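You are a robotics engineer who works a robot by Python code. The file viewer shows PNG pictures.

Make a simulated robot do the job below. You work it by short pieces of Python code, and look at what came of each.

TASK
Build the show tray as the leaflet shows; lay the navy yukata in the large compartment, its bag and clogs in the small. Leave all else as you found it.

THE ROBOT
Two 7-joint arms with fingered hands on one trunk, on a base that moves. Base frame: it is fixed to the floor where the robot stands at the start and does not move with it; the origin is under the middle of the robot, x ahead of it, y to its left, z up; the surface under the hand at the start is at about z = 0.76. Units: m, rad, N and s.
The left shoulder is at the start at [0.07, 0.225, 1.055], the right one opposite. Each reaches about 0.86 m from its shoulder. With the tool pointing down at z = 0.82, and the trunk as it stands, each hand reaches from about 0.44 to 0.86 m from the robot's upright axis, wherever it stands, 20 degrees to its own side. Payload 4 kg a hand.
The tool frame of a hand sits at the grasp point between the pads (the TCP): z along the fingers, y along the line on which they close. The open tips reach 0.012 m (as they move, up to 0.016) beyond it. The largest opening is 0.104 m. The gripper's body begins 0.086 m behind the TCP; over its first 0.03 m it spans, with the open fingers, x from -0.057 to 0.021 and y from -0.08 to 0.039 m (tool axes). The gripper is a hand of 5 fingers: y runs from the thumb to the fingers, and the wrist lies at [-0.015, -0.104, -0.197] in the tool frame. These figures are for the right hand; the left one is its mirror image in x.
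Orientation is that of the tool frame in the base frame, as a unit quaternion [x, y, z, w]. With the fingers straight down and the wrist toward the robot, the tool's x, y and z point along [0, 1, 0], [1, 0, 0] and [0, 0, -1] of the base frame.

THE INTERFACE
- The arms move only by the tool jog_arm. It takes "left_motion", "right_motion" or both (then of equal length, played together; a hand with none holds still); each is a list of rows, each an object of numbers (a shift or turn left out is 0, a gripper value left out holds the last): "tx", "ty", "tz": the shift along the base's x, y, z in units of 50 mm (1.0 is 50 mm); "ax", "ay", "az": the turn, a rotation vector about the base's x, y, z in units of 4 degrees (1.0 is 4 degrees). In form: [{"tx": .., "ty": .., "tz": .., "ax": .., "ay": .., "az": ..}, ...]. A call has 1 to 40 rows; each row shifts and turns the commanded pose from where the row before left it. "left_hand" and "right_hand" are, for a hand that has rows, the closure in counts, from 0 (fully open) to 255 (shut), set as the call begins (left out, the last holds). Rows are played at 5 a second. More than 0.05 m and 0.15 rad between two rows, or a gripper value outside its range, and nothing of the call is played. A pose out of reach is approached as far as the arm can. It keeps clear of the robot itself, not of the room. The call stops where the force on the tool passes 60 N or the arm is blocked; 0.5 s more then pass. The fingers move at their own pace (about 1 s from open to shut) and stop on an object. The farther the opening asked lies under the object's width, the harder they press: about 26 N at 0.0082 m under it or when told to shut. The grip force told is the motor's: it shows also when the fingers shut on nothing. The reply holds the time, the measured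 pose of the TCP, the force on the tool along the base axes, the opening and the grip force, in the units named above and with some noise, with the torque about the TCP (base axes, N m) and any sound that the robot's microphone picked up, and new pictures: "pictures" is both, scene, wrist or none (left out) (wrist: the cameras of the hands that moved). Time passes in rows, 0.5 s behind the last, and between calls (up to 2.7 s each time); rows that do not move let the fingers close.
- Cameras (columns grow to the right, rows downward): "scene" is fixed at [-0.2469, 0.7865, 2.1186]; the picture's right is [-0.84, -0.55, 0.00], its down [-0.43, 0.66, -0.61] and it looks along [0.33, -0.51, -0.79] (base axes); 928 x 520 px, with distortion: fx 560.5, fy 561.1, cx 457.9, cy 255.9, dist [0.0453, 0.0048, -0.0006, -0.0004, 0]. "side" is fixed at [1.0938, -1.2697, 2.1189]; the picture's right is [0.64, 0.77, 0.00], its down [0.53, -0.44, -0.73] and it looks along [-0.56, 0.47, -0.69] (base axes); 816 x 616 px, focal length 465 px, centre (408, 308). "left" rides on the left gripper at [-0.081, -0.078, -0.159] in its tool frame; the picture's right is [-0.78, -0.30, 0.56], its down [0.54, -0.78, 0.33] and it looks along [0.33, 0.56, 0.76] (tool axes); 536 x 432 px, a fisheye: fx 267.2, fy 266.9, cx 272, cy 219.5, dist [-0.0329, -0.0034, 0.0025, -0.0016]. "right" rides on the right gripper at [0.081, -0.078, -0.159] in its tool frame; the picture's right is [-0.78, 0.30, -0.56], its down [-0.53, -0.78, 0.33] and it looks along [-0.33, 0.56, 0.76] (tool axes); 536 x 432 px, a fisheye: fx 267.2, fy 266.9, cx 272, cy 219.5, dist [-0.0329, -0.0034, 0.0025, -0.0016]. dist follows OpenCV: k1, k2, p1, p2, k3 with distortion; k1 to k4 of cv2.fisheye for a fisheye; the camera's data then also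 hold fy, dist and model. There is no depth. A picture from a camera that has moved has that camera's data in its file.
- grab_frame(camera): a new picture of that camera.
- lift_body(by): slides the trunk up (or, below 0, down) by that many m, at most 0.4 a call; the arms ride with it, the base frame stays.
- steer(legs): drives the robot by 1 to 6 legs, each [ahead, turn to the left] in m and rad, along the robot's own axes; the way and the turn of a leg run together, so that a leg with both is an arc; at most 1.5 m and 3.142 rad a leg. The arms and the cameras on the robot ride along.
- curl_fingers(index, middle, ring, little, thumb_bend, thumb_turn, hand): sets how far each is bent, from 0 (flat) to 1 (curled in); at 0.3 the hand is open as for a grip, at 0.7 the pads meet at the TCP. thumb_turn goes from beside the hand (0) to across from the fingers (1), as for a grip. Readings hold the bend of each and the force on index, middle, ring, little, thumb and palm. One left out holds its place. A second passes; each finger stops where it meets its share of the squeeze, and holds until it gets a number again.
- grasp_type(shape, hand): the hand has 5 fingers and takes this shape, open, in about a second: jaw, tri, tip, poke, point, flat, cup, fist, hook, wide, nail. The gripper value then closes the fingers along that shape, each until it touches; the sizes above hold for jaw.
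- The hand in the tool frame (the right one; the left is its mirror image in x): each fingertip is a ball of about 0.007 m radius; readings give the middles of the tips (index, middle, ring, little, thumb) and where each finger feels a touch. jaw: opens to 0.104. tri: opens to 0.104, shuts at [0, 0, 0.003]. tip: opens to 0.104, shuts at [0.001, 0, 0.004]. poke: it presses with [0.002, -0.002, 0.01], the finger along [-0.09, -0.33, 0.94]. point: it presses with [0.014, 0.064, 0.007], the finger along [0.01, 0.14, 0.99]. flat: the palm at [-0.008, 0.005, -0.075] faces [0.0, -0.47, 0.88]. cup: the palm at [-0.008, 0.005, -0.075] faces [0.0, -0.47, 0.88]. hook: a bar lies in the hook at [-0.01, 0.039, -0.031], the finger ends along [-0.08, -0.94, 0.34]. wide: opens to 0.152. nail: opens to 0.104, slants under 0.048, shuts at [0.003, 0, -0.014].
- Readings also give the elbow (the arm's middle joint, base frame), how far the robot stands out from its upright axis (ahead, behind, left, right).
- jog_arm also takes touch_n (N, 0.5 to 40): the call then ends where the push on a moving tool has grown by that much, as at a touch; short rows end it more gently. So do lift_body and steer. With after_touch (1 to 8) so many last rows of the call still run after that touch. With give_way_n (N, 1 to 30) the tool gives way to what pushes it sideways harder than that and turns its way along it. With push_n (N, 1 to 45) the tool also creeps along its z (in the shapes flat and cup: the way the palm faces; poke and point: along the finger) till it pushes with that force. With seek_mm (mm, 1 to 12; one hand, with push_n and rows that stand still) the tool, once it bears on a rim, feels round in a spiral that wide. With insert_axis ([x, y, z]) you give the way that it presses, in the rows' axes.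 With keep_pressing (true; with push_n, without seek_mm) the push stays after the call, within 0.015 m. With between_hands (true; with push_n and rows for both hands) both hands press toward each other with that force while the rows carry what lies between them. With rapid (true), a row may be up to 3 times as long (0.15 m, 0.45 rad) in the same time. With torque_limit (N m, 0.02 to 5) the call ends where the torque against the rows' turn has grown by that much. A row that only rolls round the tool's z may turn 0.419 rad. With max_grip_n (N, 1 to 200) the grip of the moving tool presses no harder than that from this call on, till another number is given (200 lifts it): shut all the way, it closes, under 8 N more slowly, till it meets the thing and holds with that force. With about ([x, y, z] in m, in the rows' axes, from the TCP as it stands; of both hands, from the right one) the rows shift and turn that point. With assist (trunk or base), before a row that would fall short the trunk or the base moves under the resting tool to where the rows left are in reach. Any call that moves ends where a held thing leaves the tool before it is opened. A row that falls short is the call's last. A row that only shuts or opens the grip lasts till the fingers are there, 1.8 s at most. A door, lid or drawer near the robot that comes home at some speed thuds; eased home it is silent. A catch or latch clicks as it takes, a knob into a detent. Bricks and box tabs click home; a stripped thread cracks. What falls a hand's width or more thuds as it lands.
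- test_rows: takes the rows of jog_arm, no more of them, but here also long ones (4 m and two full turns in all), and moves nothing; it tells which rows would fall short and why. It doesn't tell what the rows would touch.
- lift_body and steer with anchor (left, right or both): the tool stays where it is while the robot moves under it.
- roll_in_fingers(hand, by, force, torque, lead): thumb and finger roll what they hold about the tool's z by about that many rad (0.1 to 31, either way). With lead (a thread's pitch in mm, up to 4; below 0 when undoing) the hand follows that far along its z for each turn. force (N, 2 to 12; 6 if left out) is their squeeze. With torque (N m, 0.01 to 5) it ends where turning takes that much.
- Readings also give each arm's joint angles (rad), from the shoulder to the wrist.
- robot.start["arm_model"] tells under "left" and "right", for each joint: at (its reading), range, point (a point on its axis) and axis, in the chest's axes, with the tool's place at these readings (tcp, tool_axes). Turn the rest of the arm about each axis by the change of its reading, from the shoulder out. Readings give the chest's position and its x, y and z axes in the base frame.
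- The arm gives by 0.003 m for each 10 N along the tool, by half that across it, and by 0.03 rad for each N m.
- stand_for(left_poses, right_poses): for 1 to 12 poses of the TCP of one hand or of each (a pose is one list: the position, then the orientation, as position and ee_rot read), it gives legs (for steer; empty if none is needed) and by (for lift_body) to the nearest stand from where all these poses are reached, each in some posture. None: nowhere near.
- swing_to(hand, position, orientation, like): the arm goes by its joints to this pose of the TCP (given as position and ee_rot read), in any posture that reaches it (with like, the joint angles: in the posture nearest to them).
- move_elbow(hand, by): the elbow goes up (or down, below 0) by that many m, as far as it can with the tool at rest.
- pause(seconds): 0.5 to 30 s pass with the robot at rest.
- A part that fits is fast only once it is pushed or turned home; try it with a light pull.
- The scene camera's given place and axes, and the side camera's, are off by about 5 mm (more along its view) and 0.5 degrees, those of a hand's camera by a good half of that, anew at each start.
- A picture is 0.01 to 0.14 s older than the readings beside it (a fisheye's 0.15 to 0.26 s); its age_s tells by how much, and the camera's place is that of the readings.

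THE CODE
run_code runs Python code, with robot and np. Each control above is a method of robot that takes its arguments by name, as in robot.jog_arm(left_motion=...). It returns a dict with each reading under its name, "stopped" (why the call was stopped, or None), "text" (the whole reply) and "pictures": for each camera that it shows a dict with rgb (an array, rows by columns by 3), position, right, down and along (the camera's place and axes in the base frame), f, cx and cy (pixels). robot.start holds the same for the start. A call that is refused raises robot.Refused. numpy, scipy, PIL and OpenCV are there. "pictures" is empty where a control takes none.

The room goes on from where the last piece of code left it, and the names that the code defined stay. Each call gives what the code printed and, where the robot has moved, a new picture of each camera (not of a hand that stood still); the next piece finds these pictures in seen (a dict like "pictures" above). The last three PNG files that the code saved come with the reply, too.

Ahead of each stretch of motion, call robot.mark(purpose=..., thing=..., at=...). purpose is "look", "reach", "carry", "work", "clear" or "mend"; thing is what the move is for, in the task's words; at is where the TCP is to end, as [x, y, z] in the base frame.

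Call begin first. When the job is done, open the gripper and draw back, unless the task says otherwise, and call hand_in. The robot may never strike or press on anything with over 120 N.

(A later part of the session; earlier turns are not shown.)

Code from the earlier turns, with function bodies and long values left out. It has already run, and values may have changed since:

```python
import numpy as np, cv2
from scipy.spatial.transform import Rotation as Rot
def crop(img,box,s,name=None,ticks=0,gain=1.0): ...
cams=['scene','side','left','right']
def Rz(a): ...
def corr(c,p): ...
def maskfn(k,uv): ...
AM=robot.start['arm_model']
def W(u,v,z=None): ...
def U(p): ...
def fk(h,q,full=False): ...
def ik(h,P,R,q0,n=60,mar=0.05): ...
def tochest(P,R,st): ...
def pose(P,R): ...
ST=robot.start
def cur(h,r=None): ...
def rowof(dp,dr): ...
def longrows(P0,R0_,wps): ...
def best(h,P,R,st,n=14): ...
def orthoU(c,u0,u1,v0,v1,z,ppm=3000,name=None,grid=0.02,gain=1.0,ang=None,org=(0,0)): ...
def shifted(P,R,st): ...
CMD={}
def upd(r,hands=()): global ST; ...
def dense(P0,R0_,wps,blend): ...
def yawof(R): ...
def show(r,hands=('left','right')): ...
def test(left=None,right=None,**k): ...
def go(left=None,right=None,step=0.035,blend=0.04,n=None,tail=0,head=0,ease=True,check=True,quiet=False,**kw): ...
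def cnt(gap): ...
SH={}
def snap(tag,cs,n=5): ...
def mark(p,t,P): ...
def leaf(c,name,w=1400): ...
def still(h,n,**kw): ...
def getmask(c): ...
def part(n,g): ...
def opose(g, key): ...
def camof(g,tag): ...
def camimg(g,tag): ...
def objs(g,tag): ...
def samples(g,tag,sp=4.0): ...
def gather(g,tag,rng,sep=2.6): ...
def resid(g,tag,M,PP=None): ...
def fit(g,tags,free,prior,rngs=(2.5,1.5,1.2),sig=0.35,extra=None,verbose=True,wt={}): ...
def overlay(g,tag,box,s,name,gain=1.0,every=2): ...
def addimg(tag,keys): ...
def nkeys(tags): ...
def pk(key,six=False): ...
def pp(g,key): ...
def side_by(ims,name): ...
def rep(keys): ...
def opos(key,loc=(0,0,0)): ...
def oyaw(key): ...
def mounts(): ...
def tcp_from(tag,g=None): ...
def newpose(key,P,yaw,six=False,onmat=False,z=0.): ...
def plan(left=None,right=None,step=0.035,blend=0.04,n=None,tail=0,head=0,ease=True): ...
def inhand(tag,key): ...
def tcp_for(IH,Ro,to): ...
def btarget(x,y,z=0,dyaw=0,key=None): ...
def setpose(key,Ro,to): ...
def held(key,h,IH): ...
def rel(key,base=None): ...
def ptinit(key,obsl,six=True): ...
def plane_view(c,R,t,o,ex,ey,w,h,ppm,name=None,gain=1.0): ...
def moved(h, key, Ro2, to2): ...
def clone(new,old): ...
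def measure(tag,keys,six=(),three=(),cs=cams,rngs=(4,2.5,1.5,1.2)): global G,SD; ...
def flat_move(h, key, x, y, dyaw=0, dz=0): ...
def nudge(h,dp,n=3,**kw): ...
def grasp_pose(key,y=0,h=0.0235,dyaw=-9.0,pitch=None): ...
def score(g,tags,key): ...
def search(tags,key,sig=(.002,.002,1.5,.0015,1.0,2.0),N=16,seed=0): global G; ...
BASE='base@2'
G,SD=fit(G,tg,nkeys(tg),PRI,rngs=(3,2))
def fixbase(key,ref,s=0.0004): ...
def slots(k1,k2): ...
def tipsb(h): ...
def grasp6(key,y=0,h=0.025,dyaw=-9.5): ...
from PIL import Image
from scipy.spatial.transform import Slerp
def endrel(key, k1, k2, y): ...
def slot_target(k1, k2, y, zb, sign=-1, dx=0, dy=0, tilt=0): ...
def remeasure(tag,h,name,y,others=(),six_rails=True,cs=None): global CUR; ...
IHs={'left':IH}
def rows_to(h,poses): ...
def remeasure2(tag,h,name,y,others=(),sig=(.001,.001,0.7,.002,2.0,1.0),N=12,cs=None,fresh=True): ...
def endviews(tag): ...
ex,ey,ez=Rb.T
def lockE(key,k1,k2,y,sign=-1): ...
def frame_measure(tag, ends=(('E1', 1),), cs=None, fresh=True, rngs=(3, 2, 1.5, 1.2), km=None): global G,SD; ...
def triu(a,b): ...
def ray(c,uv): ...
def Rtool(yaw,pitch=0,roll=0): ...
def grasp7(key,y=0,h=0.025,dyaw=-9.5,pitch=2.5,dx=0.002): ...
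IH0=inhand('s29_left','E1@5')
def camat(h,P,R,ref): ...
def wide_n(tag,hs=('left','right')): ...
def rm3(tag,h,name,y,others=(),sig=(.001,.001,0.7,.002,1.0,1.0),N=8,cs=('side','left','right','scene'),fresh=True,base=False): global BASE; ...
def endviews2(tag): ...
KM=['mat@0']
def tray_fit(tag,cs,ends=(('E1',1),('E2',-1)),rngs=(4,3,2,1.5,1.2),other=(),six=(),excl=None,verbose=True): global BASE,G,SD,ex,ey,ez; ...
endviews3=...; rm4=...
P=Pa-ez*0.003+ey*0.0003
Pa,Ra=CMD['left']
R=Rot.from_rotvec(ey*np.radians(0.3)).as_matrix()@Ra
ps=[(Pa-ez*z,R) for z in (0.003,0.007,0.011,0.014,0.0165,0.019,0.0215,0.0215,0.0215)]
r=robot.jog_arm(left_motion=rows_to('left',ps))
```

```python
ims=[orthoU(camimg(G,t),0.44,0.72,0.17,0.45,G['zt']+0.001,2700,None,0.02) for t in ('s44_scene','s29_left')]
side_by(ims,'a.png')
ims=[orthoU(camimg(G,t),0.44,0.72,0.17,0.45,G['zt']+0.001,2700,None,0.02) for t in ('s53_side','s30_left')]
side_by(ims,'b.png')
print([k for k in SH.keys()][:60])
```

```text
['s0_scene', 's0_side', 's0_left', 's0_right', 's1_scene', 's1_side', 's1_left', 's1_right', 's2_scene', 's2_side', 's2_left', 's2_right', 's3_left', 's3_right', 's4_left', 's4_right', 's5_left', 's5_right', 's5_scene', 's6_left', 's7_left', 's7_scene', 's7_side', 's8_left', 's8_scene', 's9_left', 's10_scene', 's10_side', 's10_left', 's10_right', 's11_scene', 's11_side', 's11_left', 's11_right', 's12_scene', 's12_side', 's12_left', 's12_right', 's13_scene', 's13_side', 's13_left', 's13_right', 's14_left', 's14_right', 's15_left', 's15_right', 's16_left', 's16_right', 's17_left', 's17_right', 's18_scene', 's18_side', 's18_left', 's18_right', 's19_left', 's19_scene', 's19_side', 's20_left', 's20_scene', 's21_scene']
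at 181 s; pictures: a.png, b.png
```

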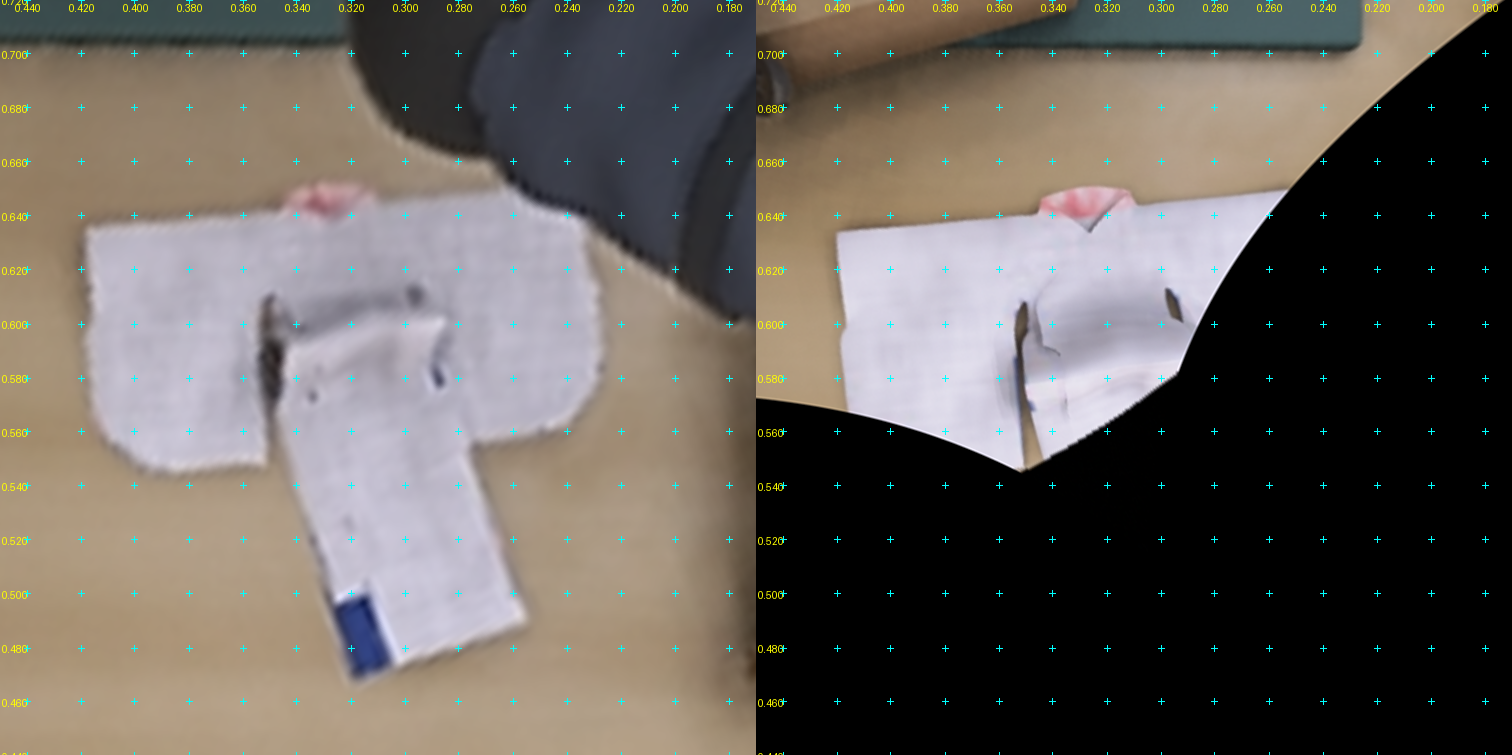

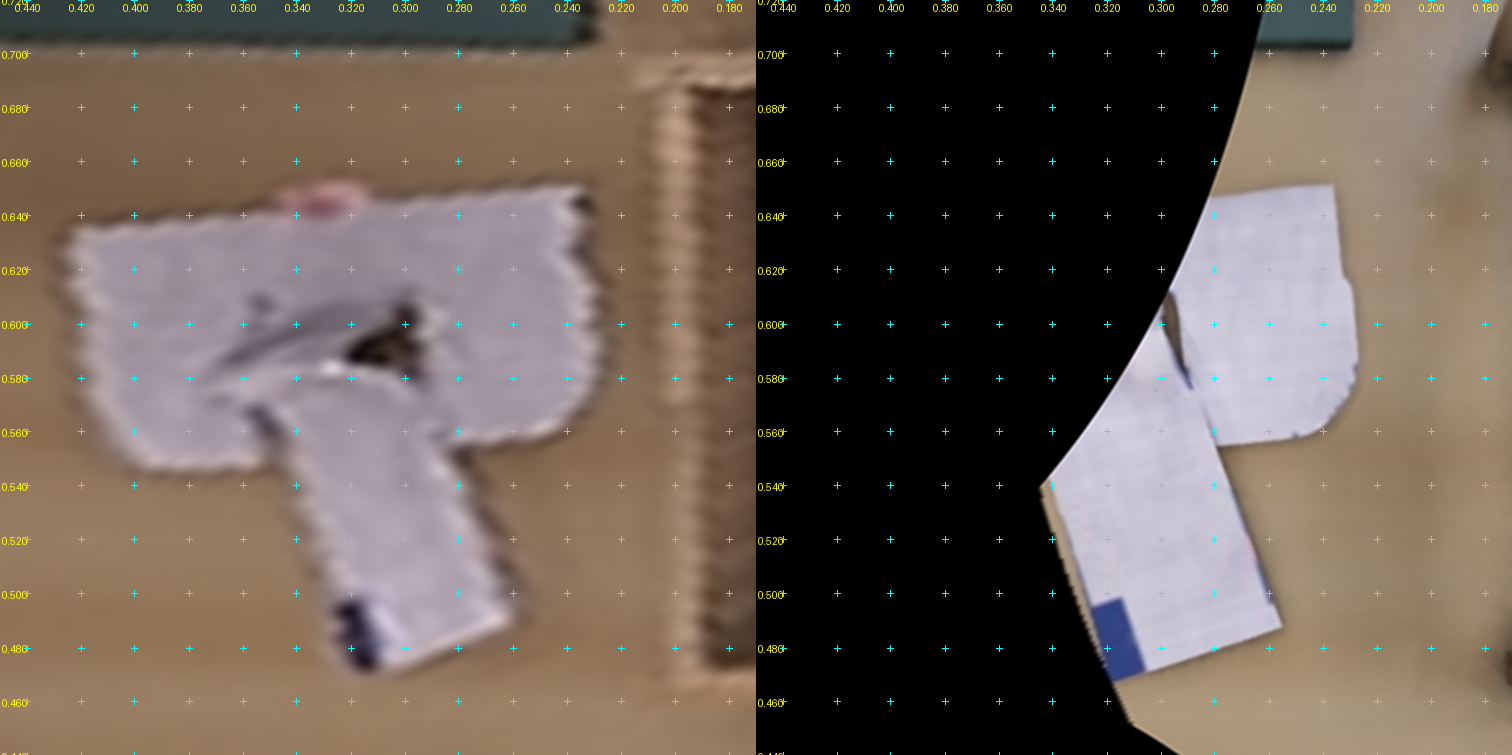

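```python
def tile(ims,cols,name):
    w=max(i.width for i in ims); h=max(i.height for i in ims); rows=(len(ims)+cols-1)//cols
    o=Image.new('RGB',(w*cols,h*rows))
    for k,i in enumerate(ims): o.paste(i,((k%cols)*w,(k//cols)*h))
    o.save(name)
I=lambda t:Image.fromarray(np.clip(SH[t]['rgb'],0,255).astype(np.uint8))
tile([I(t) for t in ['s3_left','s4_left','s5_left','s6_left','s7_left','s8_left']],3,'a.png')
tile([crop(SH[t],(240,220,400,400),3,None,0,1.0) for t in ['s0_scene','s2_scene','s5_scene','s7_scene','s8_scene','s10_scene']],3,'b.png')
tile([I(t) for t in ['s0_left','s1_left','s2_left','s3_right','s4_right','s5_right']],3,'c.png')
```

```text
at 181 s; pictures: a.png, b.png, c.png
```

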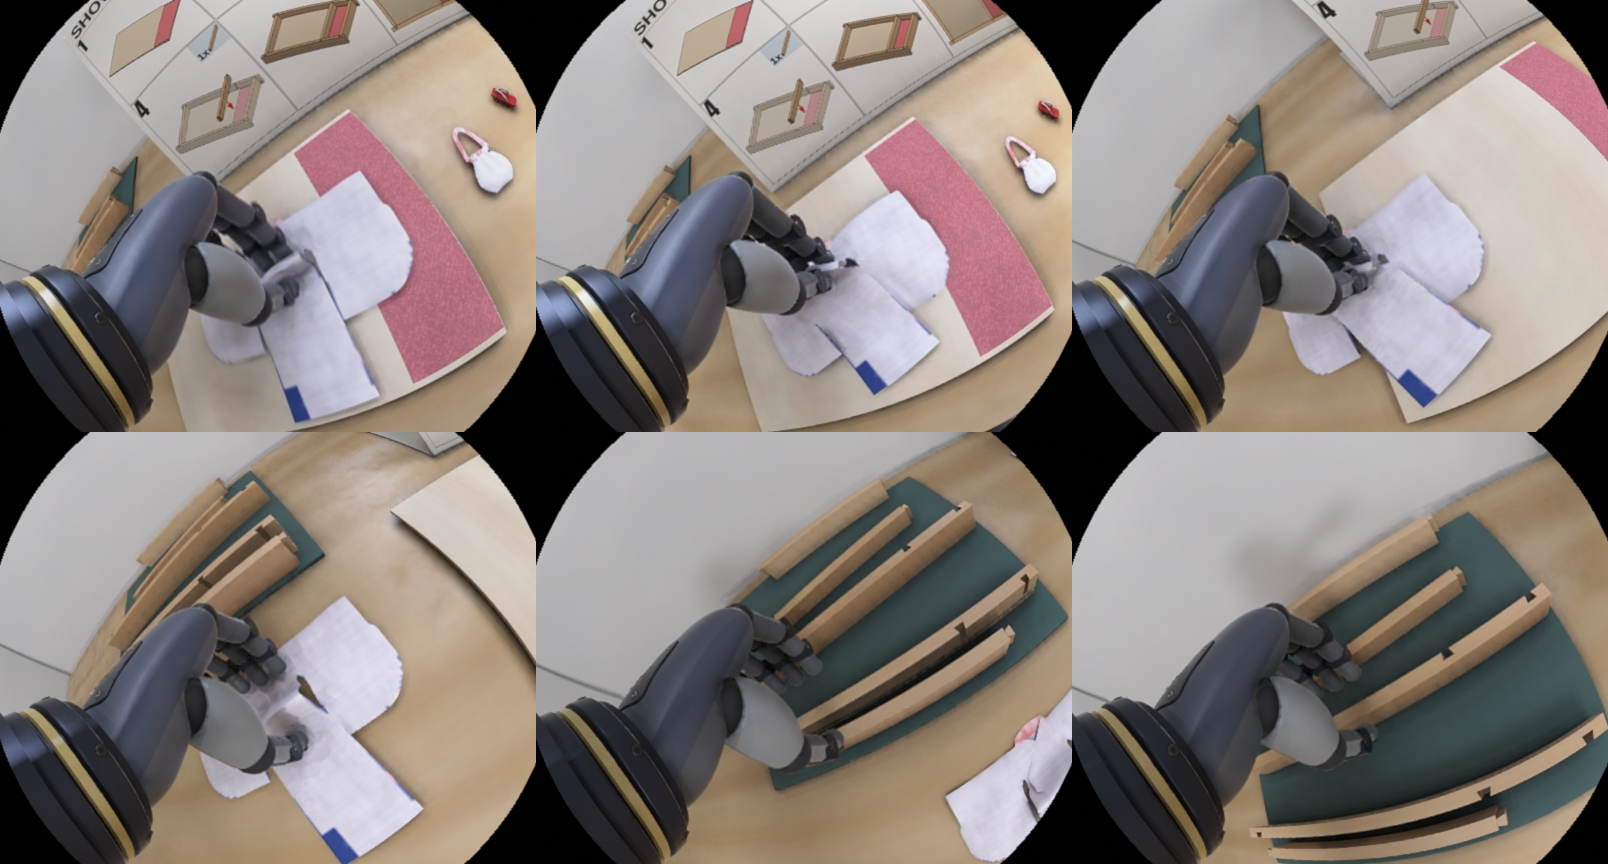

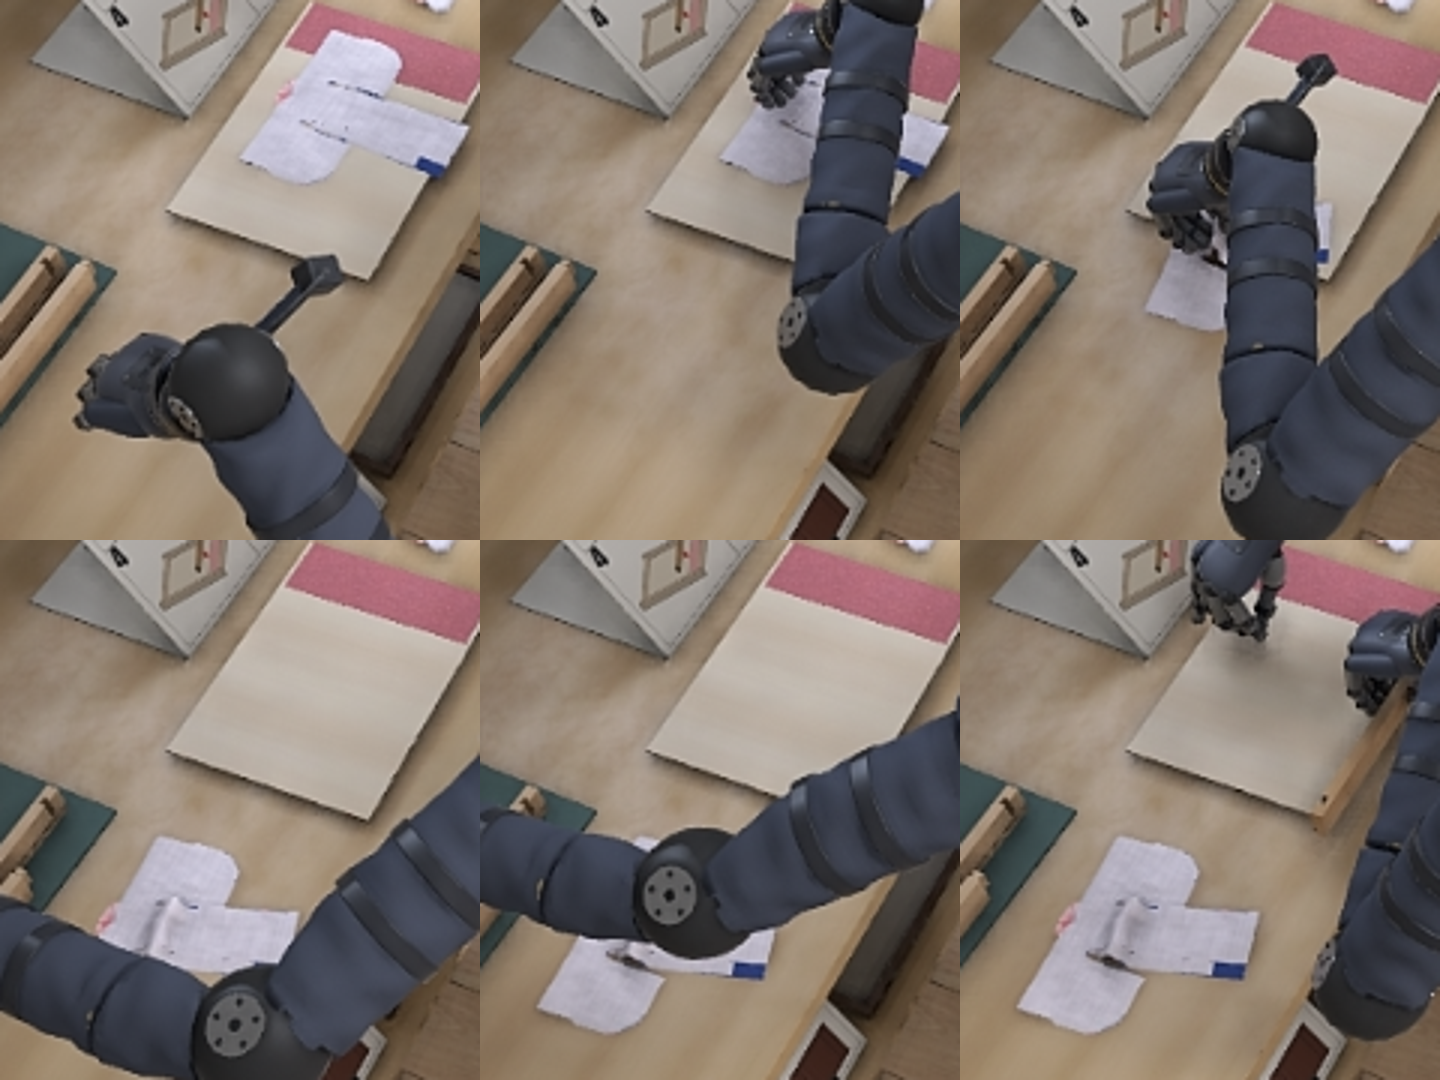

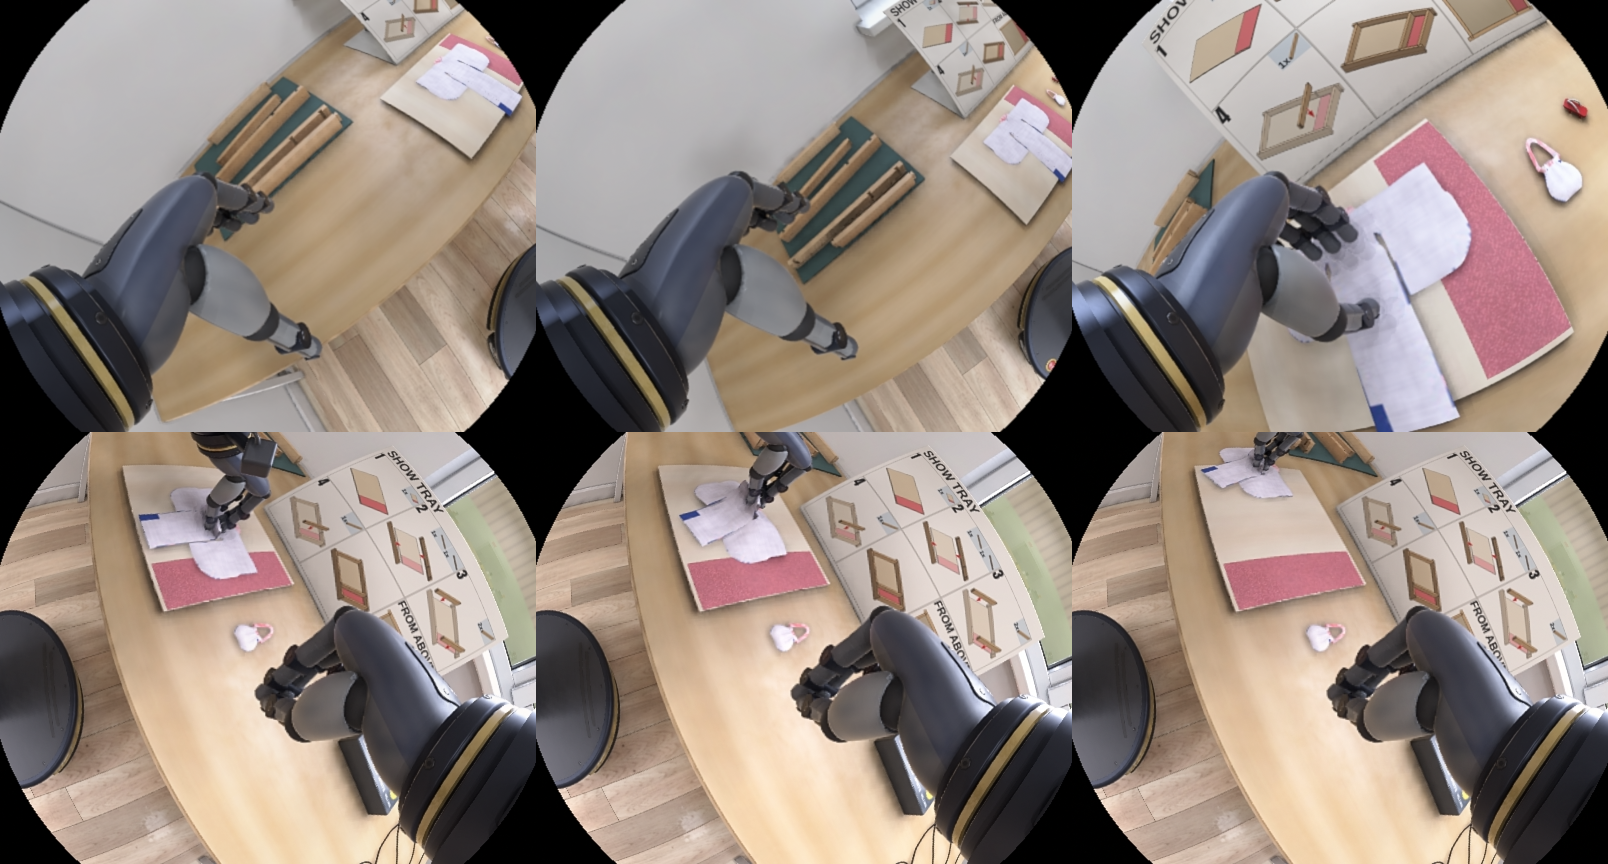

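```python
side_by([orthoU(camimg(G,'s1_scene'),0.42,0.72,-0.15,0.13,0.770,2700,None,0.02),orthoU(camimg(G,'s1_side'),0.42,0.72,-0.15,0.13,0.770,2700,None,0.02)],'a.png')
cyaw=10.25+5.6; cx_=Rz(np.radians(cyaw))[:,0]; cy_=Rz(np.radians(cyaw))[:,1]
top=W(0.643,0.3275,0.7734)
def pair(c,yaw,half,a,z=None):
    Rr=Rz(np.radians(yaw)); c=np.array(c); 
    if z is not None: c[2]=z
    return (c+Rr[:,1]*half,Rtool(yaw-a)),(c-Rr[:,1]*half,Rtool(yaw+a))
tyaw=np.degrees(G[BASE+'.a'])
for a,half in((25,0.062),(30,0.062),(40,0.06)):
    pk_=pair(top-cx_*0.032,cyaw,half,a); up_=pair(top-cx_*0.10,cyaw,half,a,0.975)
    fr_=pair(btarget(-0.085,0.0395)[1],tyaw,half,a,0.975); ly_=pair(btarget(0.058,0.0395)[1],tyaw,half,a,0.783)
    S_=(pk_,up_,fr_,ly_)
    r_=robot.stand_for(left_poses=[pose(*p[0]) for p in S_],right_poses=[pose(*p[1]) for p in S_]); print(a,r_['text'].replace('\n',' '))
qL=ST['left_joint angles']; qR=ST['right_joint angles']
a,half=30,0.062
pk_=pair(top-cx_*0.032,cyaw,half,a); up_=pair(top-cx_*0.10,cyaw,half,a,0.975)
fr_=pair(btarget(-0.085,0.0395)[1],tyaw,half,a,0.975); ly_=pair(btarget(0.058,0.0395)[1],tyaw,half,a,0.783)
for st in [(0.234,0,0,1.175),(0.234,0,0.35,1.175),(0.234,0,0.6,1.175),(0.12,0,0.35,1.175),(0.12,0,0.35,1.25),(0.08,0,0.4,1.2)]:
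    print(st)
    for h,i,q0 in(('left',0,[0.5,1.0,-1.0,1.8,0.7,-0.6,0.5]),('right',1,[0.5,1.0,-1.0,1.8,0.7,-0.6,0.5])):
        for p in (pk_,up_,fr_,ly_):
            q,e=ik(h,*tochest(p[i][0],p[i][1],st),q0,300); print('   ',h,round(e*1000,1),np.round(q,2))
```

```text
25 legs: [[0.0, -0.785], [-0.2121, 0.0], [0.0, 0.785]] by: -0.1
30 legs: [[0.0, -0.785], [-0.2121, 0.0], [0.0, 0.785]] by: -0.1
40 legs: [[0.0, -0.785], [-0.2121, 0.0], [0.0, 0.785]] by: -0.1
(0.234, 0, 0, 1.175)
    left 0.1 [ 0.81  1.85 -1.77  1.97  0.14  0.02  1.17]
    left 0.2 [ 0.74  2.52 -1.41  2.33 -0.49  0.4   1.99]
    left 115.2 [ 2.51  1.33 -2.52  2.46  1.69 -1.01  0.63]
    left 0.1 [ 0.26  1.18 -0.91  2.31  0.37 -0.95  0.89]
    right 134.4 [ 0.58 -0.35 -1.38  1.2   0.07 -1.31  0.78]
    right 119.5 [ 1.75 -0.35 -1.7   1.63  1.15 -1.24  1.62]
    right 0.0 [ 1.11  0.06 -1.34  2.46  0.71 -1.96  1.29]
    right 0.0 [ 0.61  0.2  -1.23  1.87  0.28 -1.32  0.64]
(0.234, 0, 0.35, 1.175)
    left 0.0 [ 0.59  1.4  -1.15  1.87  1.35 -0.45 -0.16]
    left 0.0 [ 0.7   1.91 -0.89  2.27  1.84 -0.65 -0.26]
    left 62.7 [ 2.37  0.64 -2.36  2.46  1.42 -0.62  1.07]
    left 0.1 [ 0.59  0.73 -1.1   2.08  0.54 -1.09  0.53]
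    right 0.2 [ 0.63 -0.27 -1.24  1.34  0.03 -1.35  0.87]
    right 0.0 [ 1.09 -0.35 -1.28  1.69  0.46 -1.85  1.16]
    right 43.0 [ 2.26  0.09 -1.95  2.46  1.32 -1.14  2.06]
    right 0.1 [ 0.47  0.53 -1.08  2.13  0.2  -1.39  0.84]
(0.234, 0, 0.6, 1.175)
    left 0.0 [ 0.83  1.02 -1.22  1.71  1.32 -0.7  -0.27]
    left 0.2 [ 0.99  1.33 -0.93  2.13  1.57 -1.06 -0.11]
    left 23.3 [ 1.65  0.65 -1.63  2.46  1.16 -1.13  0.99]
    left 0.0 [ 0.72  0.44 -1.22  1.88  0.62 -1.1   0.35]
    right 0.0 [ 0.6  -0.03 -1.14  1.57  0.01 -1.47  0.98]
    right 0.0 [ 1.16 -0.1  -1.27  1.88  0.55 -1.95  1.35]
    right 75.1 [ 2.34  0.1  -2.01  2.46  1.56 -1.2   2.15]
    right 0.2 [ 0.29  0.79 -0.95  2.3   0.14 -1.39  1.03]
(0.12, 0, 0.35, 1.175)
    left 0.0 [ 0.8   1.08 -1.16  1.58  1.35 -0.66 -0.2 ]
    left 0.2 [ 0.94  1.4  -0.88  2.02  1.52 -1.02 -0.02]
    left 0.1 [ 0.97  0.66 -0.95  2.39  0.92 -1.59  0.73]
    left 0.0 [ 0.8   0.5  -1.13  1.67  0.69 -1.02  0.37]
    right 0.1 [ 0.81 -0.21 -1.15  1.11  0.23 -1.15  0.74]
    right 0.0 [ 1.05 -0.23 -1.09  1.56  0.42 -1.71  0.86]
    right 3.1 [ 1.04  0.57 -1.06  2.46  0.78 -1.83  1.14]
    right 0.0 [ 0.66  0.57 -1.03  1.84  0.45 -1.18  0.69]
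(0.12, 0, 0.35, 1.25)
    left 0.0 [ 0.75  0.98 -1.25  1.4   1.4  -0.5  -0.32]
    left 0.0 [ 0.82  1.38 -0.99  1.99  1.41 -0.83 -0.03]
    left 0.2 [ 0.77  0.7  -1.03  2.35  0.7  -1.44  0.67]
    left 0.3 [ 0.71  0.46 -1.17  1.5   0.62 -0.85  0.33]
    right 0.2 [ 0.73 -0.27 -1.16  0.88  0.15 -0.94  0.74]
    right 0.2 [ 0.9  -0.2  -1.15  1.53  0.29 -1.59  0.84]
    right 0.1 [ 0.67  0.56 -1.02  2.44  0.44 -1.74  0.94]
    right 0.2 [ 0.56  0.52 -1.05  1.67  0.34 -1.01  0.68]
(0.08, 0, 0.4, 1.2)
    left 0.0 [ 0.88  0.86 -1.2   1.34  1.37 -0.68 -0.31]
    left 0.1 [ 1.02  1.17 -0.97  1.87  1.41 -1.06 -0.03]
    left 0.0 [ 0.96  0.55 -1.01  2.2   0.85 -1.5   0.62]
    left 0.0 [ 0.85  0.33 -1.17  1.4   0.74 -0.93  0.25]
    right 0.0 [ 0.83 -0.16 -1.12  1.    0.27 -1.04  0.7 ]
    right 0.2 [ 1.04 -0.12 -1.07  1.53  0.43 -1.62  0.83]
    right 0.0 [ 0.83  0.66 -0.91  2.42  0.67 -1.76  0.96]
    right 0.1 [ 0.66  0.61 -1.01  1.71  0.49 -1.06  0.65]
at 181 s; pictures: scene, side, a.png
```

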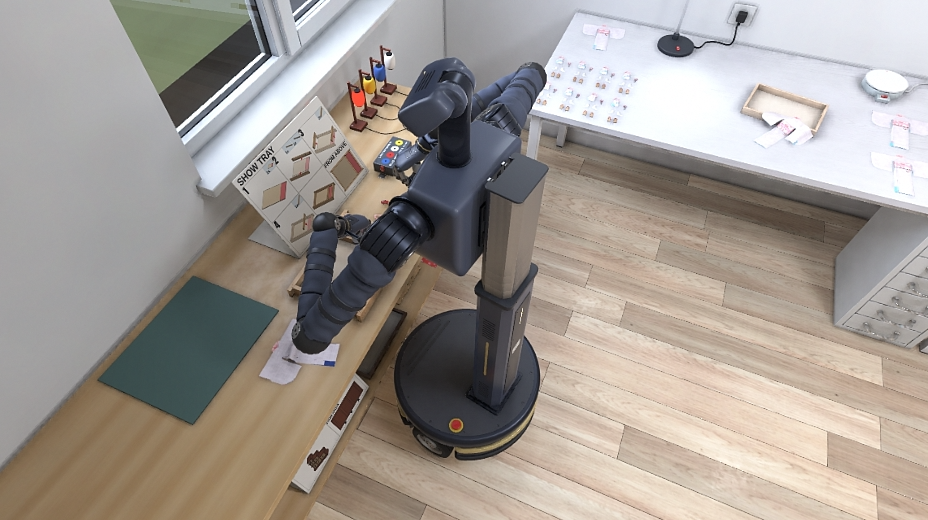

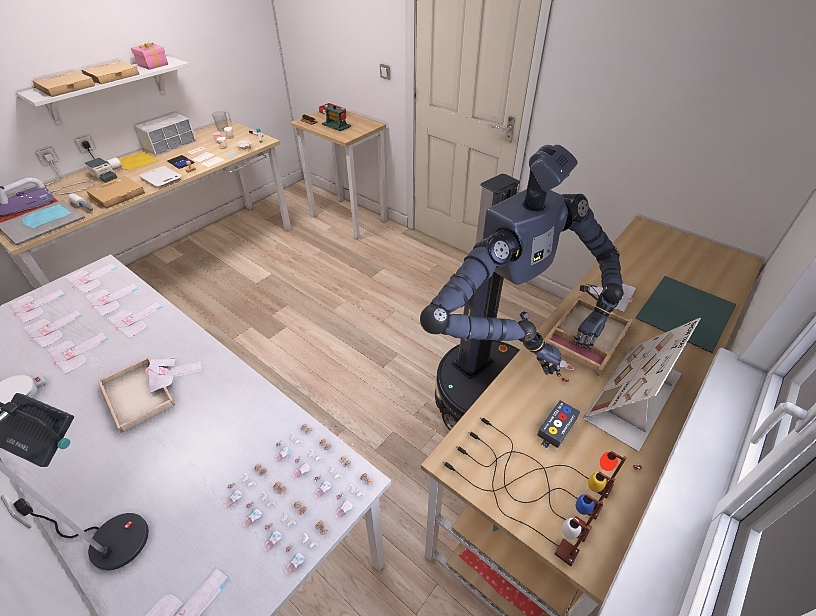

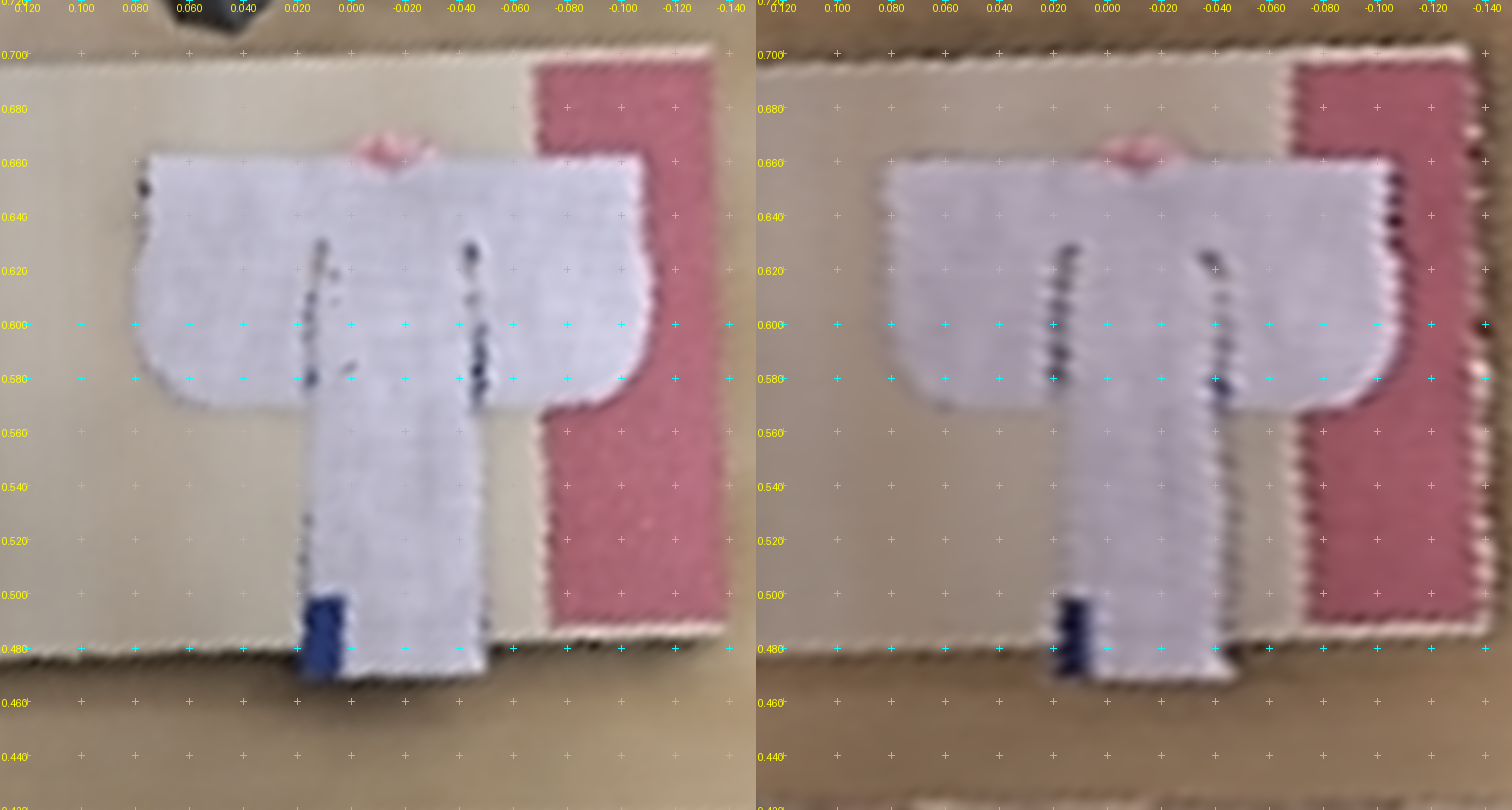

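```python
a,half=30,0.062
fr_=pair(btarget(-0.09,0.0395)[1],tyaw,half,a,0.97); ly_=pair(btarget(0.066,0.0395)[1],tyaw,half,a,0.783)
for st in [(0.04,0,0.3,1.175),(0.04,0,0.4,1.175),(0.06,0,0.4,1.175),(0.045,-0.03,0.35,1.175),(0.045,-0.04,0.45,1.175),(0.02,0,0.3,1.175)]:
    print(st)
    for h,i,q0 in(('left',0,[0.8,0.9,-1.1,1.5,1.0,-0.7,0.0]),('right',1,[0.8,0.0,-1.1,1.3,0.3,-1.1,0.7])):
        s=''
        for p in (pk_,up_,fr_,ly_):
            q,e=ik(h,*tochest(p[i][0],p[i][1],st),q0,300); s+=' | e%.0f q2 %.2f q4 %.2f q6 %.2f'%(e*1000,q[1],q[3],q[5])
        print('  ',h,s)
print(AM['right']['range'])
```

```text
(0.04, 0, 0.3, 1.175)
   left  | e0 q2 0.92 q4 1.33 q6 -0.73 | e0 q2 1.22 q4 1.82 q6 -1.10 | e0 q2 0.64 q4 2.16 q6 -1.47 | e0 q2 0.39 q4 1.33 q6 -0.93
   right  | e0 q2 -0.32 q4 0.73 q6 -0.93 | e0 q2 -0.25 q4 1.34 q6 -1.55 | e0 q2 0.49 q4 2.24 q6 -1.78 | e0 q2 0.44 q4 1.48 q6 -1.06
(0.04, 0, 0.4, 1.175)
   left  | e0 q2 0.76 q4 1.23 q6 -0.78 | e0 q2 1.04 q4 1.74 q6 -1.15 | e0 q2 0.51 q4 2.08 q6 -1.46 | e0 q2 0.24 q4 1.21 q6 -0.91
   right  | e0 q2 -0.16 q4 0.92 q6 -1.02 | e0 q2 -0.13 q4 1.45 q6 -1.61 | e0 q2 0.60 q4 2.33 q6 -1.80 | e0 q2 0.57 q4 1.58 q6 -1.07
(0.06, 0, 0.4, 1.175)
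   left  | e0 q2 0.82 q4 1.32 q6 -0.77 | e0 q2 1.10 q4 1.81 q6 -1.14 | e0 q2 0.54 q4 2.15 q6 -1.48 | e0 q2 0.29 q4 1.31 q6 -0.94
   right  | e0 q2 -0.15 q4 1.00 q6 -1.06 | e0 q2 -0.14 q4 1.50 q6 -1.65 | e0 q2 0.58 q4 2.38 q6 -1.85 | e0 q2 0.59 q4 1.66 q6 -1.10
(0.045, -0.03, 0.35, 1.175)
   left  | e0 q2 0.85 q4 1.21 q6 -0.77 | e0 q2 1.16 q4 1.72 q6 -1.12 | e0 q2 0.67 q4 2.13 q6 -1.42 | e0 q2 0.37 q4 1.28 q6 -0.90
   right  | e0 q2 -0.35 q4 0.60 q6 -0.87 | e0 q2 -0.27 q4 1.26 q6 -1.53 | e0 q2 0.44 q4 2.23 q6 -1.82 | e0 q2 0.43 q4 1.49 q6 -1.08
(0.045, -0.04, 0.45, 1.175)
   left  | e0 q2 0.68 q4 1.05 q6 -0.81 | e0 q2 0.99 q4 1.60 q6 -1.16 | e0 q2 0.56 q4 2.04 q6 -1.40 | e0 q2 0.23 q4 1.14 q6 -0.89
   right  | e0 q2 -0.24 q4 0.75 q6 -0.96 | e0 q2 -0.18 q4 1.33 q6 -1.58 | e0 q2 0.52 q4 2.29 q6 -1.85 | e0 q2 0.53 q4 1.57 q6 -1.10
(0.02, 0, 0.3, 1.175)
   left  | e0 q2 0.86 q4 1.25 q6 -0.75 | e0 q2 1.16 q4 1.76 q6 -1.12 | e0 q2 0.61 q4 2.09 q6 -1.45 | e0 q2 0.33 q4 1.23 q6 -0.91
   right  | e0 q2 -0.35 q4 0.60 q6 -0.87 | e0 q2 -0.24 q4 1.28 q6 -1.51 | e0 q2 0.50 q4 2.18 q6 -1.73 | e0 q2 0.42 q4 1.40 q6 -1.03
[[-1.15192, 2.96706], [-0.40143, 2.56563], [-2.56563, 2.56563], [0.03491, 2.51327], [-2.86234, 2.86234], [-2.00713, 2.00713], [-3.00197, 3.00197]]
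at 181 s; pictures: none, as the robot has not moved
```

```python
Pa,Ra=CMD['left']
mark('clear','divider',Pa+ez*0.08)
ps=[(Pa+ez*0.0045+ey*0.0005,Ra),(Pa+ez*0.0085+ey*0.001,Ra)]
r=robot.jog_arm(left_motion=rows_to('left',ps)); CMD['left']=ps[-1]; upd(r); show(r,['left'])
Pa,Ra=CMD['left']; Pr,Rr=CMD['right']
wl=[(Pa+ez*0.055,Ra),(np.array([0.645,0.27,0.865]),Rtool(cyaw-30-22.9))]
wr=[(Pr+ez*0.02,Rr),(np.array([0.60,-0.14,0.875]),Rtool(cyaw+30-22.9))]
t=test(left=wl,right=wr,head=2); print(t)
if 'every row' in t:
    r=go(left=wl,right=wr,head=2,left_hand=cnt(0.034),right_hand=cnt(0.034))
    mark('reach','navy yukata',top)
    r=robot.steer(legs=[[-0.19,0],[0,0.4]]); upd(r,('left','right')); show(r); print(r['stopped'])
```

```text
> left joints allow a turn about the tool's z of: [3.491, -2.269]
left uvz [ 0.5901 -0.0657  0.7865] yaw -85.31 err mm [-0.  -0.4  0.5] rot [ 0.35  0.22 -0.15] F [ 0.1 -0.6 -0.3] M [-0.03 -0.02  0.02] gap 0.009 grip 24.4 [14.3, 5.6, 4.7, 0.0, 24.0, 0.1] elbow [0.49 0.33 0.93]
t 181.8 base [0.2336, -0.0004, -0.001] chest z 1.1723
right hand would fall short: row 8 (row 8: joint 4 at its end (1 is at the shoulder); short by 0.009 m and 0.052 rad; the last pose is in reach with the trunk moved by 0.05 m; with assist the robot looks for a place from which the rows are in reach)
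at 182 s; pictures: scene, side
```

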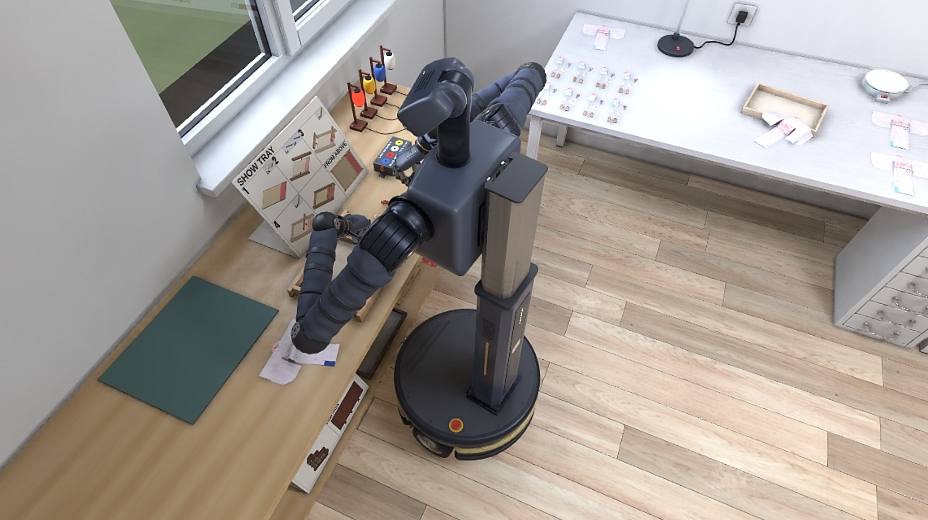

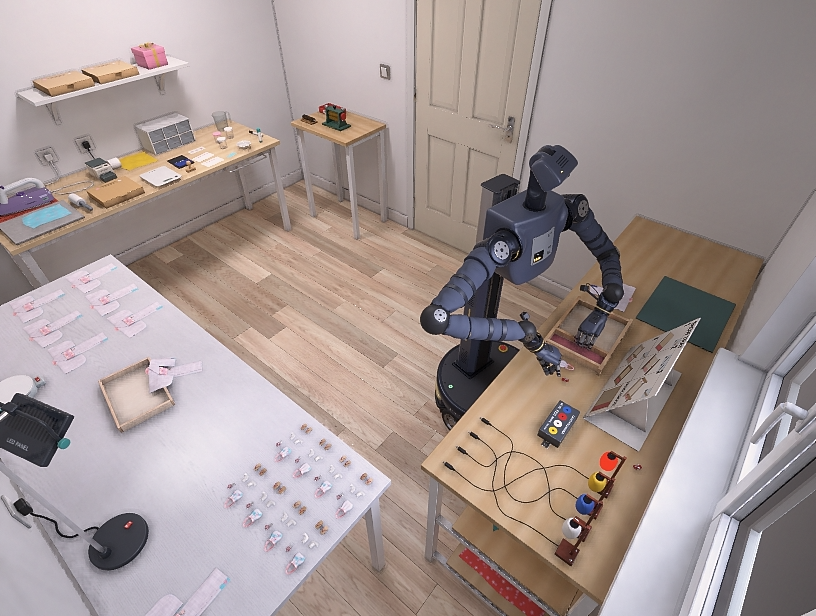

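```python
wr=[(Pr+ez*0.01+np.array([0.01,0.01,0]),Rr),(np.array([0.655,-0.11,0.85]),Rtool(cyaw+30-22.9))]
t=test(left=wl,right=wr,head=2); print(t)
if 'every row' in t:
    r=go(left=wl,right=wr,head=2,left_hand=cnt(0.034),right_hand=cnt(0.034))
    mark('reach','navy yukata',top)
    r=robot.steer(legs=[[-0.19,0],[0,0.4]]); upd(r,('left','right')); show(r); print(r['stopped'])
```

```text
every row is in reach
  > left joints allow a turn about the tool's z of: [3.491, -1.396]
  > right joints allow a turn about the tool's z of: [0.873, -4.014]
left uvz [0.6832 0.1506 0.865 ] yaw -37.03 err mm [ 0.5 -0.3  0. ] rot [0.28 0.68 0.03] F [ 1.  -0.2 -0.3] M [-0.   -0.02 -0.04] gap 0.0351 grip 0.0 [0.1, 0.0, 0.0, 0.0, 0.1, 0.0] elbow [0.43 0.47 1.08]
right uvz [ 0.6256 -0.2258  0.8489] yaw 22.75 err mm [ 0.6 -1.  -1.1] rot [ 0.   -0.16 -0.2 ] F [-0.5  1.  -0.1] M [ 0.02 -0.01 -0.01] gap 0.0313 grip 0.0 [0.0, 0.1, 0.1, 0.1, 0.0, 0.1] elbow [ 0.39 -0.53  1.02]
t 186.1 base [0.2336, -0.0004, -0.001] chest z 1.1727
left uvz [0.3799 0.3467 0.8641] yaw -13.97 err mm [0. 0. 0.] rot [0. 0. 0.] F [0.  0.2 0.4] M [ 0.01 -0.02 -0.01] gap 0.0351 grip 0.0 [0.0, 0.0, 0.0, 0.1, 0.1, 0.1] elbow [0.02 0.54 1.08]
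right uvz [ 0.4757 -0.0204  0.8501] yaw 46.42 err mm [0. 0. 0.] rot [0. 0. 0.] F [-0.2 -0.3  0.1] M [ 0.   -0.03  0.04] gap 0.0313 grip 0.0 [0.0, 0.1, 0.0, 0.0, 0.1, 0.1] elbow [ 0.38 -0.4   1.01]
t 189.0 base [0.0459, 0.0006, 0.406] chest z 1.1734
None
at 189 s; pictures: scene, right, left, side
```

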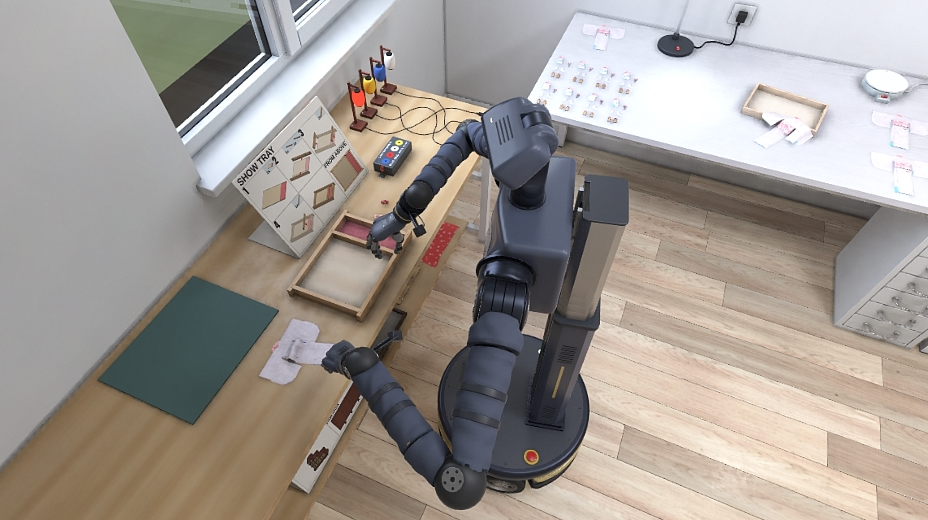

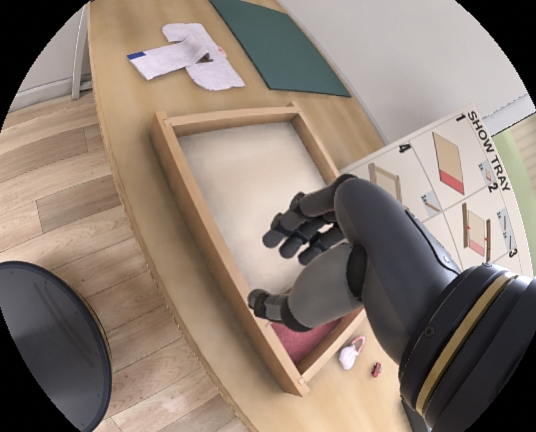

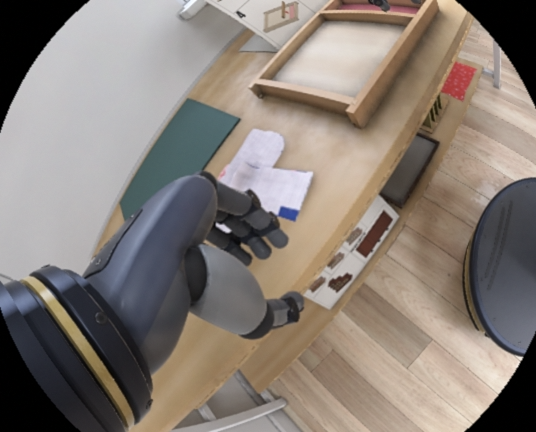

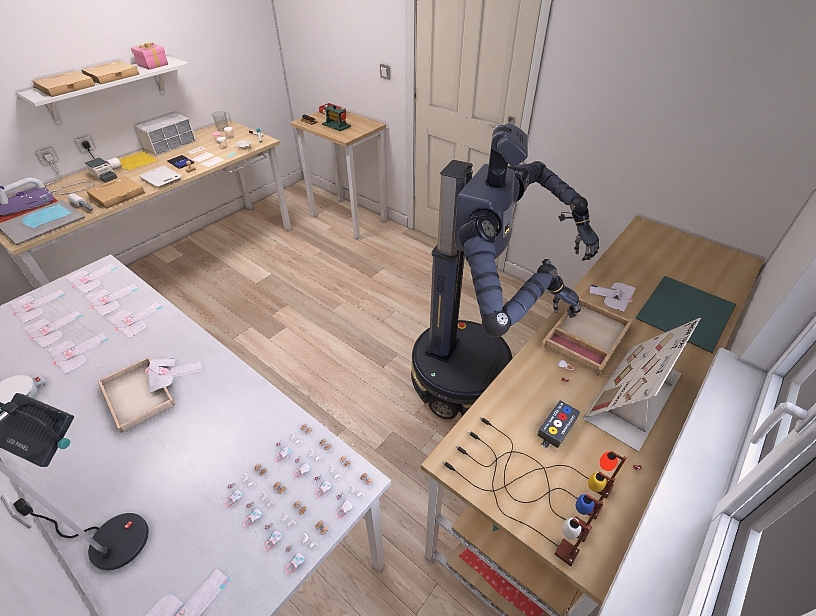

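```python
snap('s63',cams,5)
tray_fit('s63',cams,ends=(('E1',1),('E2',-1),('D',0)),rngs=(6,4,3,2,1.5,1.2))
tile([overlay(G,'s63_right',(130,80,400,410),2.6,None),overlay(G,'s63_side',(530,285,645,385),7,None)],2,'a.png')
side_by([orthoU(camimg(G,t),0.44,0.72,0.17,0.45,G['zt']+0.001,2700,None,0.02) for t in ('s63_right','s63_left')],'b.png')
```

```text
{'s63_scene': (281, 0.09), 's63_side': (77, 0.09), 's63_left': (359, 0.11), 's63_right': (470, 0.08)}
n [1.1, 1.7, -1.0, -0.9, 0.9, 3.2, -0.8, -0.3, -1.3, -0.1, -1.0, 4.8]
base@s63 u 0.5892 v 0.0072 yaw 11.30
L2@s63 rel. base mm [-112.07   -0.24    0.67] rot deg [-0.03 -0.22  0.03]
L1@s63 rel. base mm [110.47  -0.27   0.87] rot deg [-0.02  0.58  0.02]
E1@s63 rel. base mm [ -0.65 153.19   1.1 ] rot deg [  3.43   3.11 -89.96]
E2@s63 rel. base mm [  -0.6  -150.97    0.56] rot deg [  0.47   0.43 -90.01]
D@s63 rel. base mm [ -0.62 -71.3   11.24] rot deg [  1.8    1.63 -90.  ]
right back [ 104.88 -151.28   34.52] front [-106.11 -151.23   34.3 ] span 210.99 dy -0.05
div back [104.84 -72.18  34.49] front [-106.16  -72.14   34.26] span 211.00 dy -0.05
left back [104.75 150.75  34.41] front [-106.29  150.8    34.15] span 211.04 dy -0.05
at 189 s; pictures: a.png, b.png
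```

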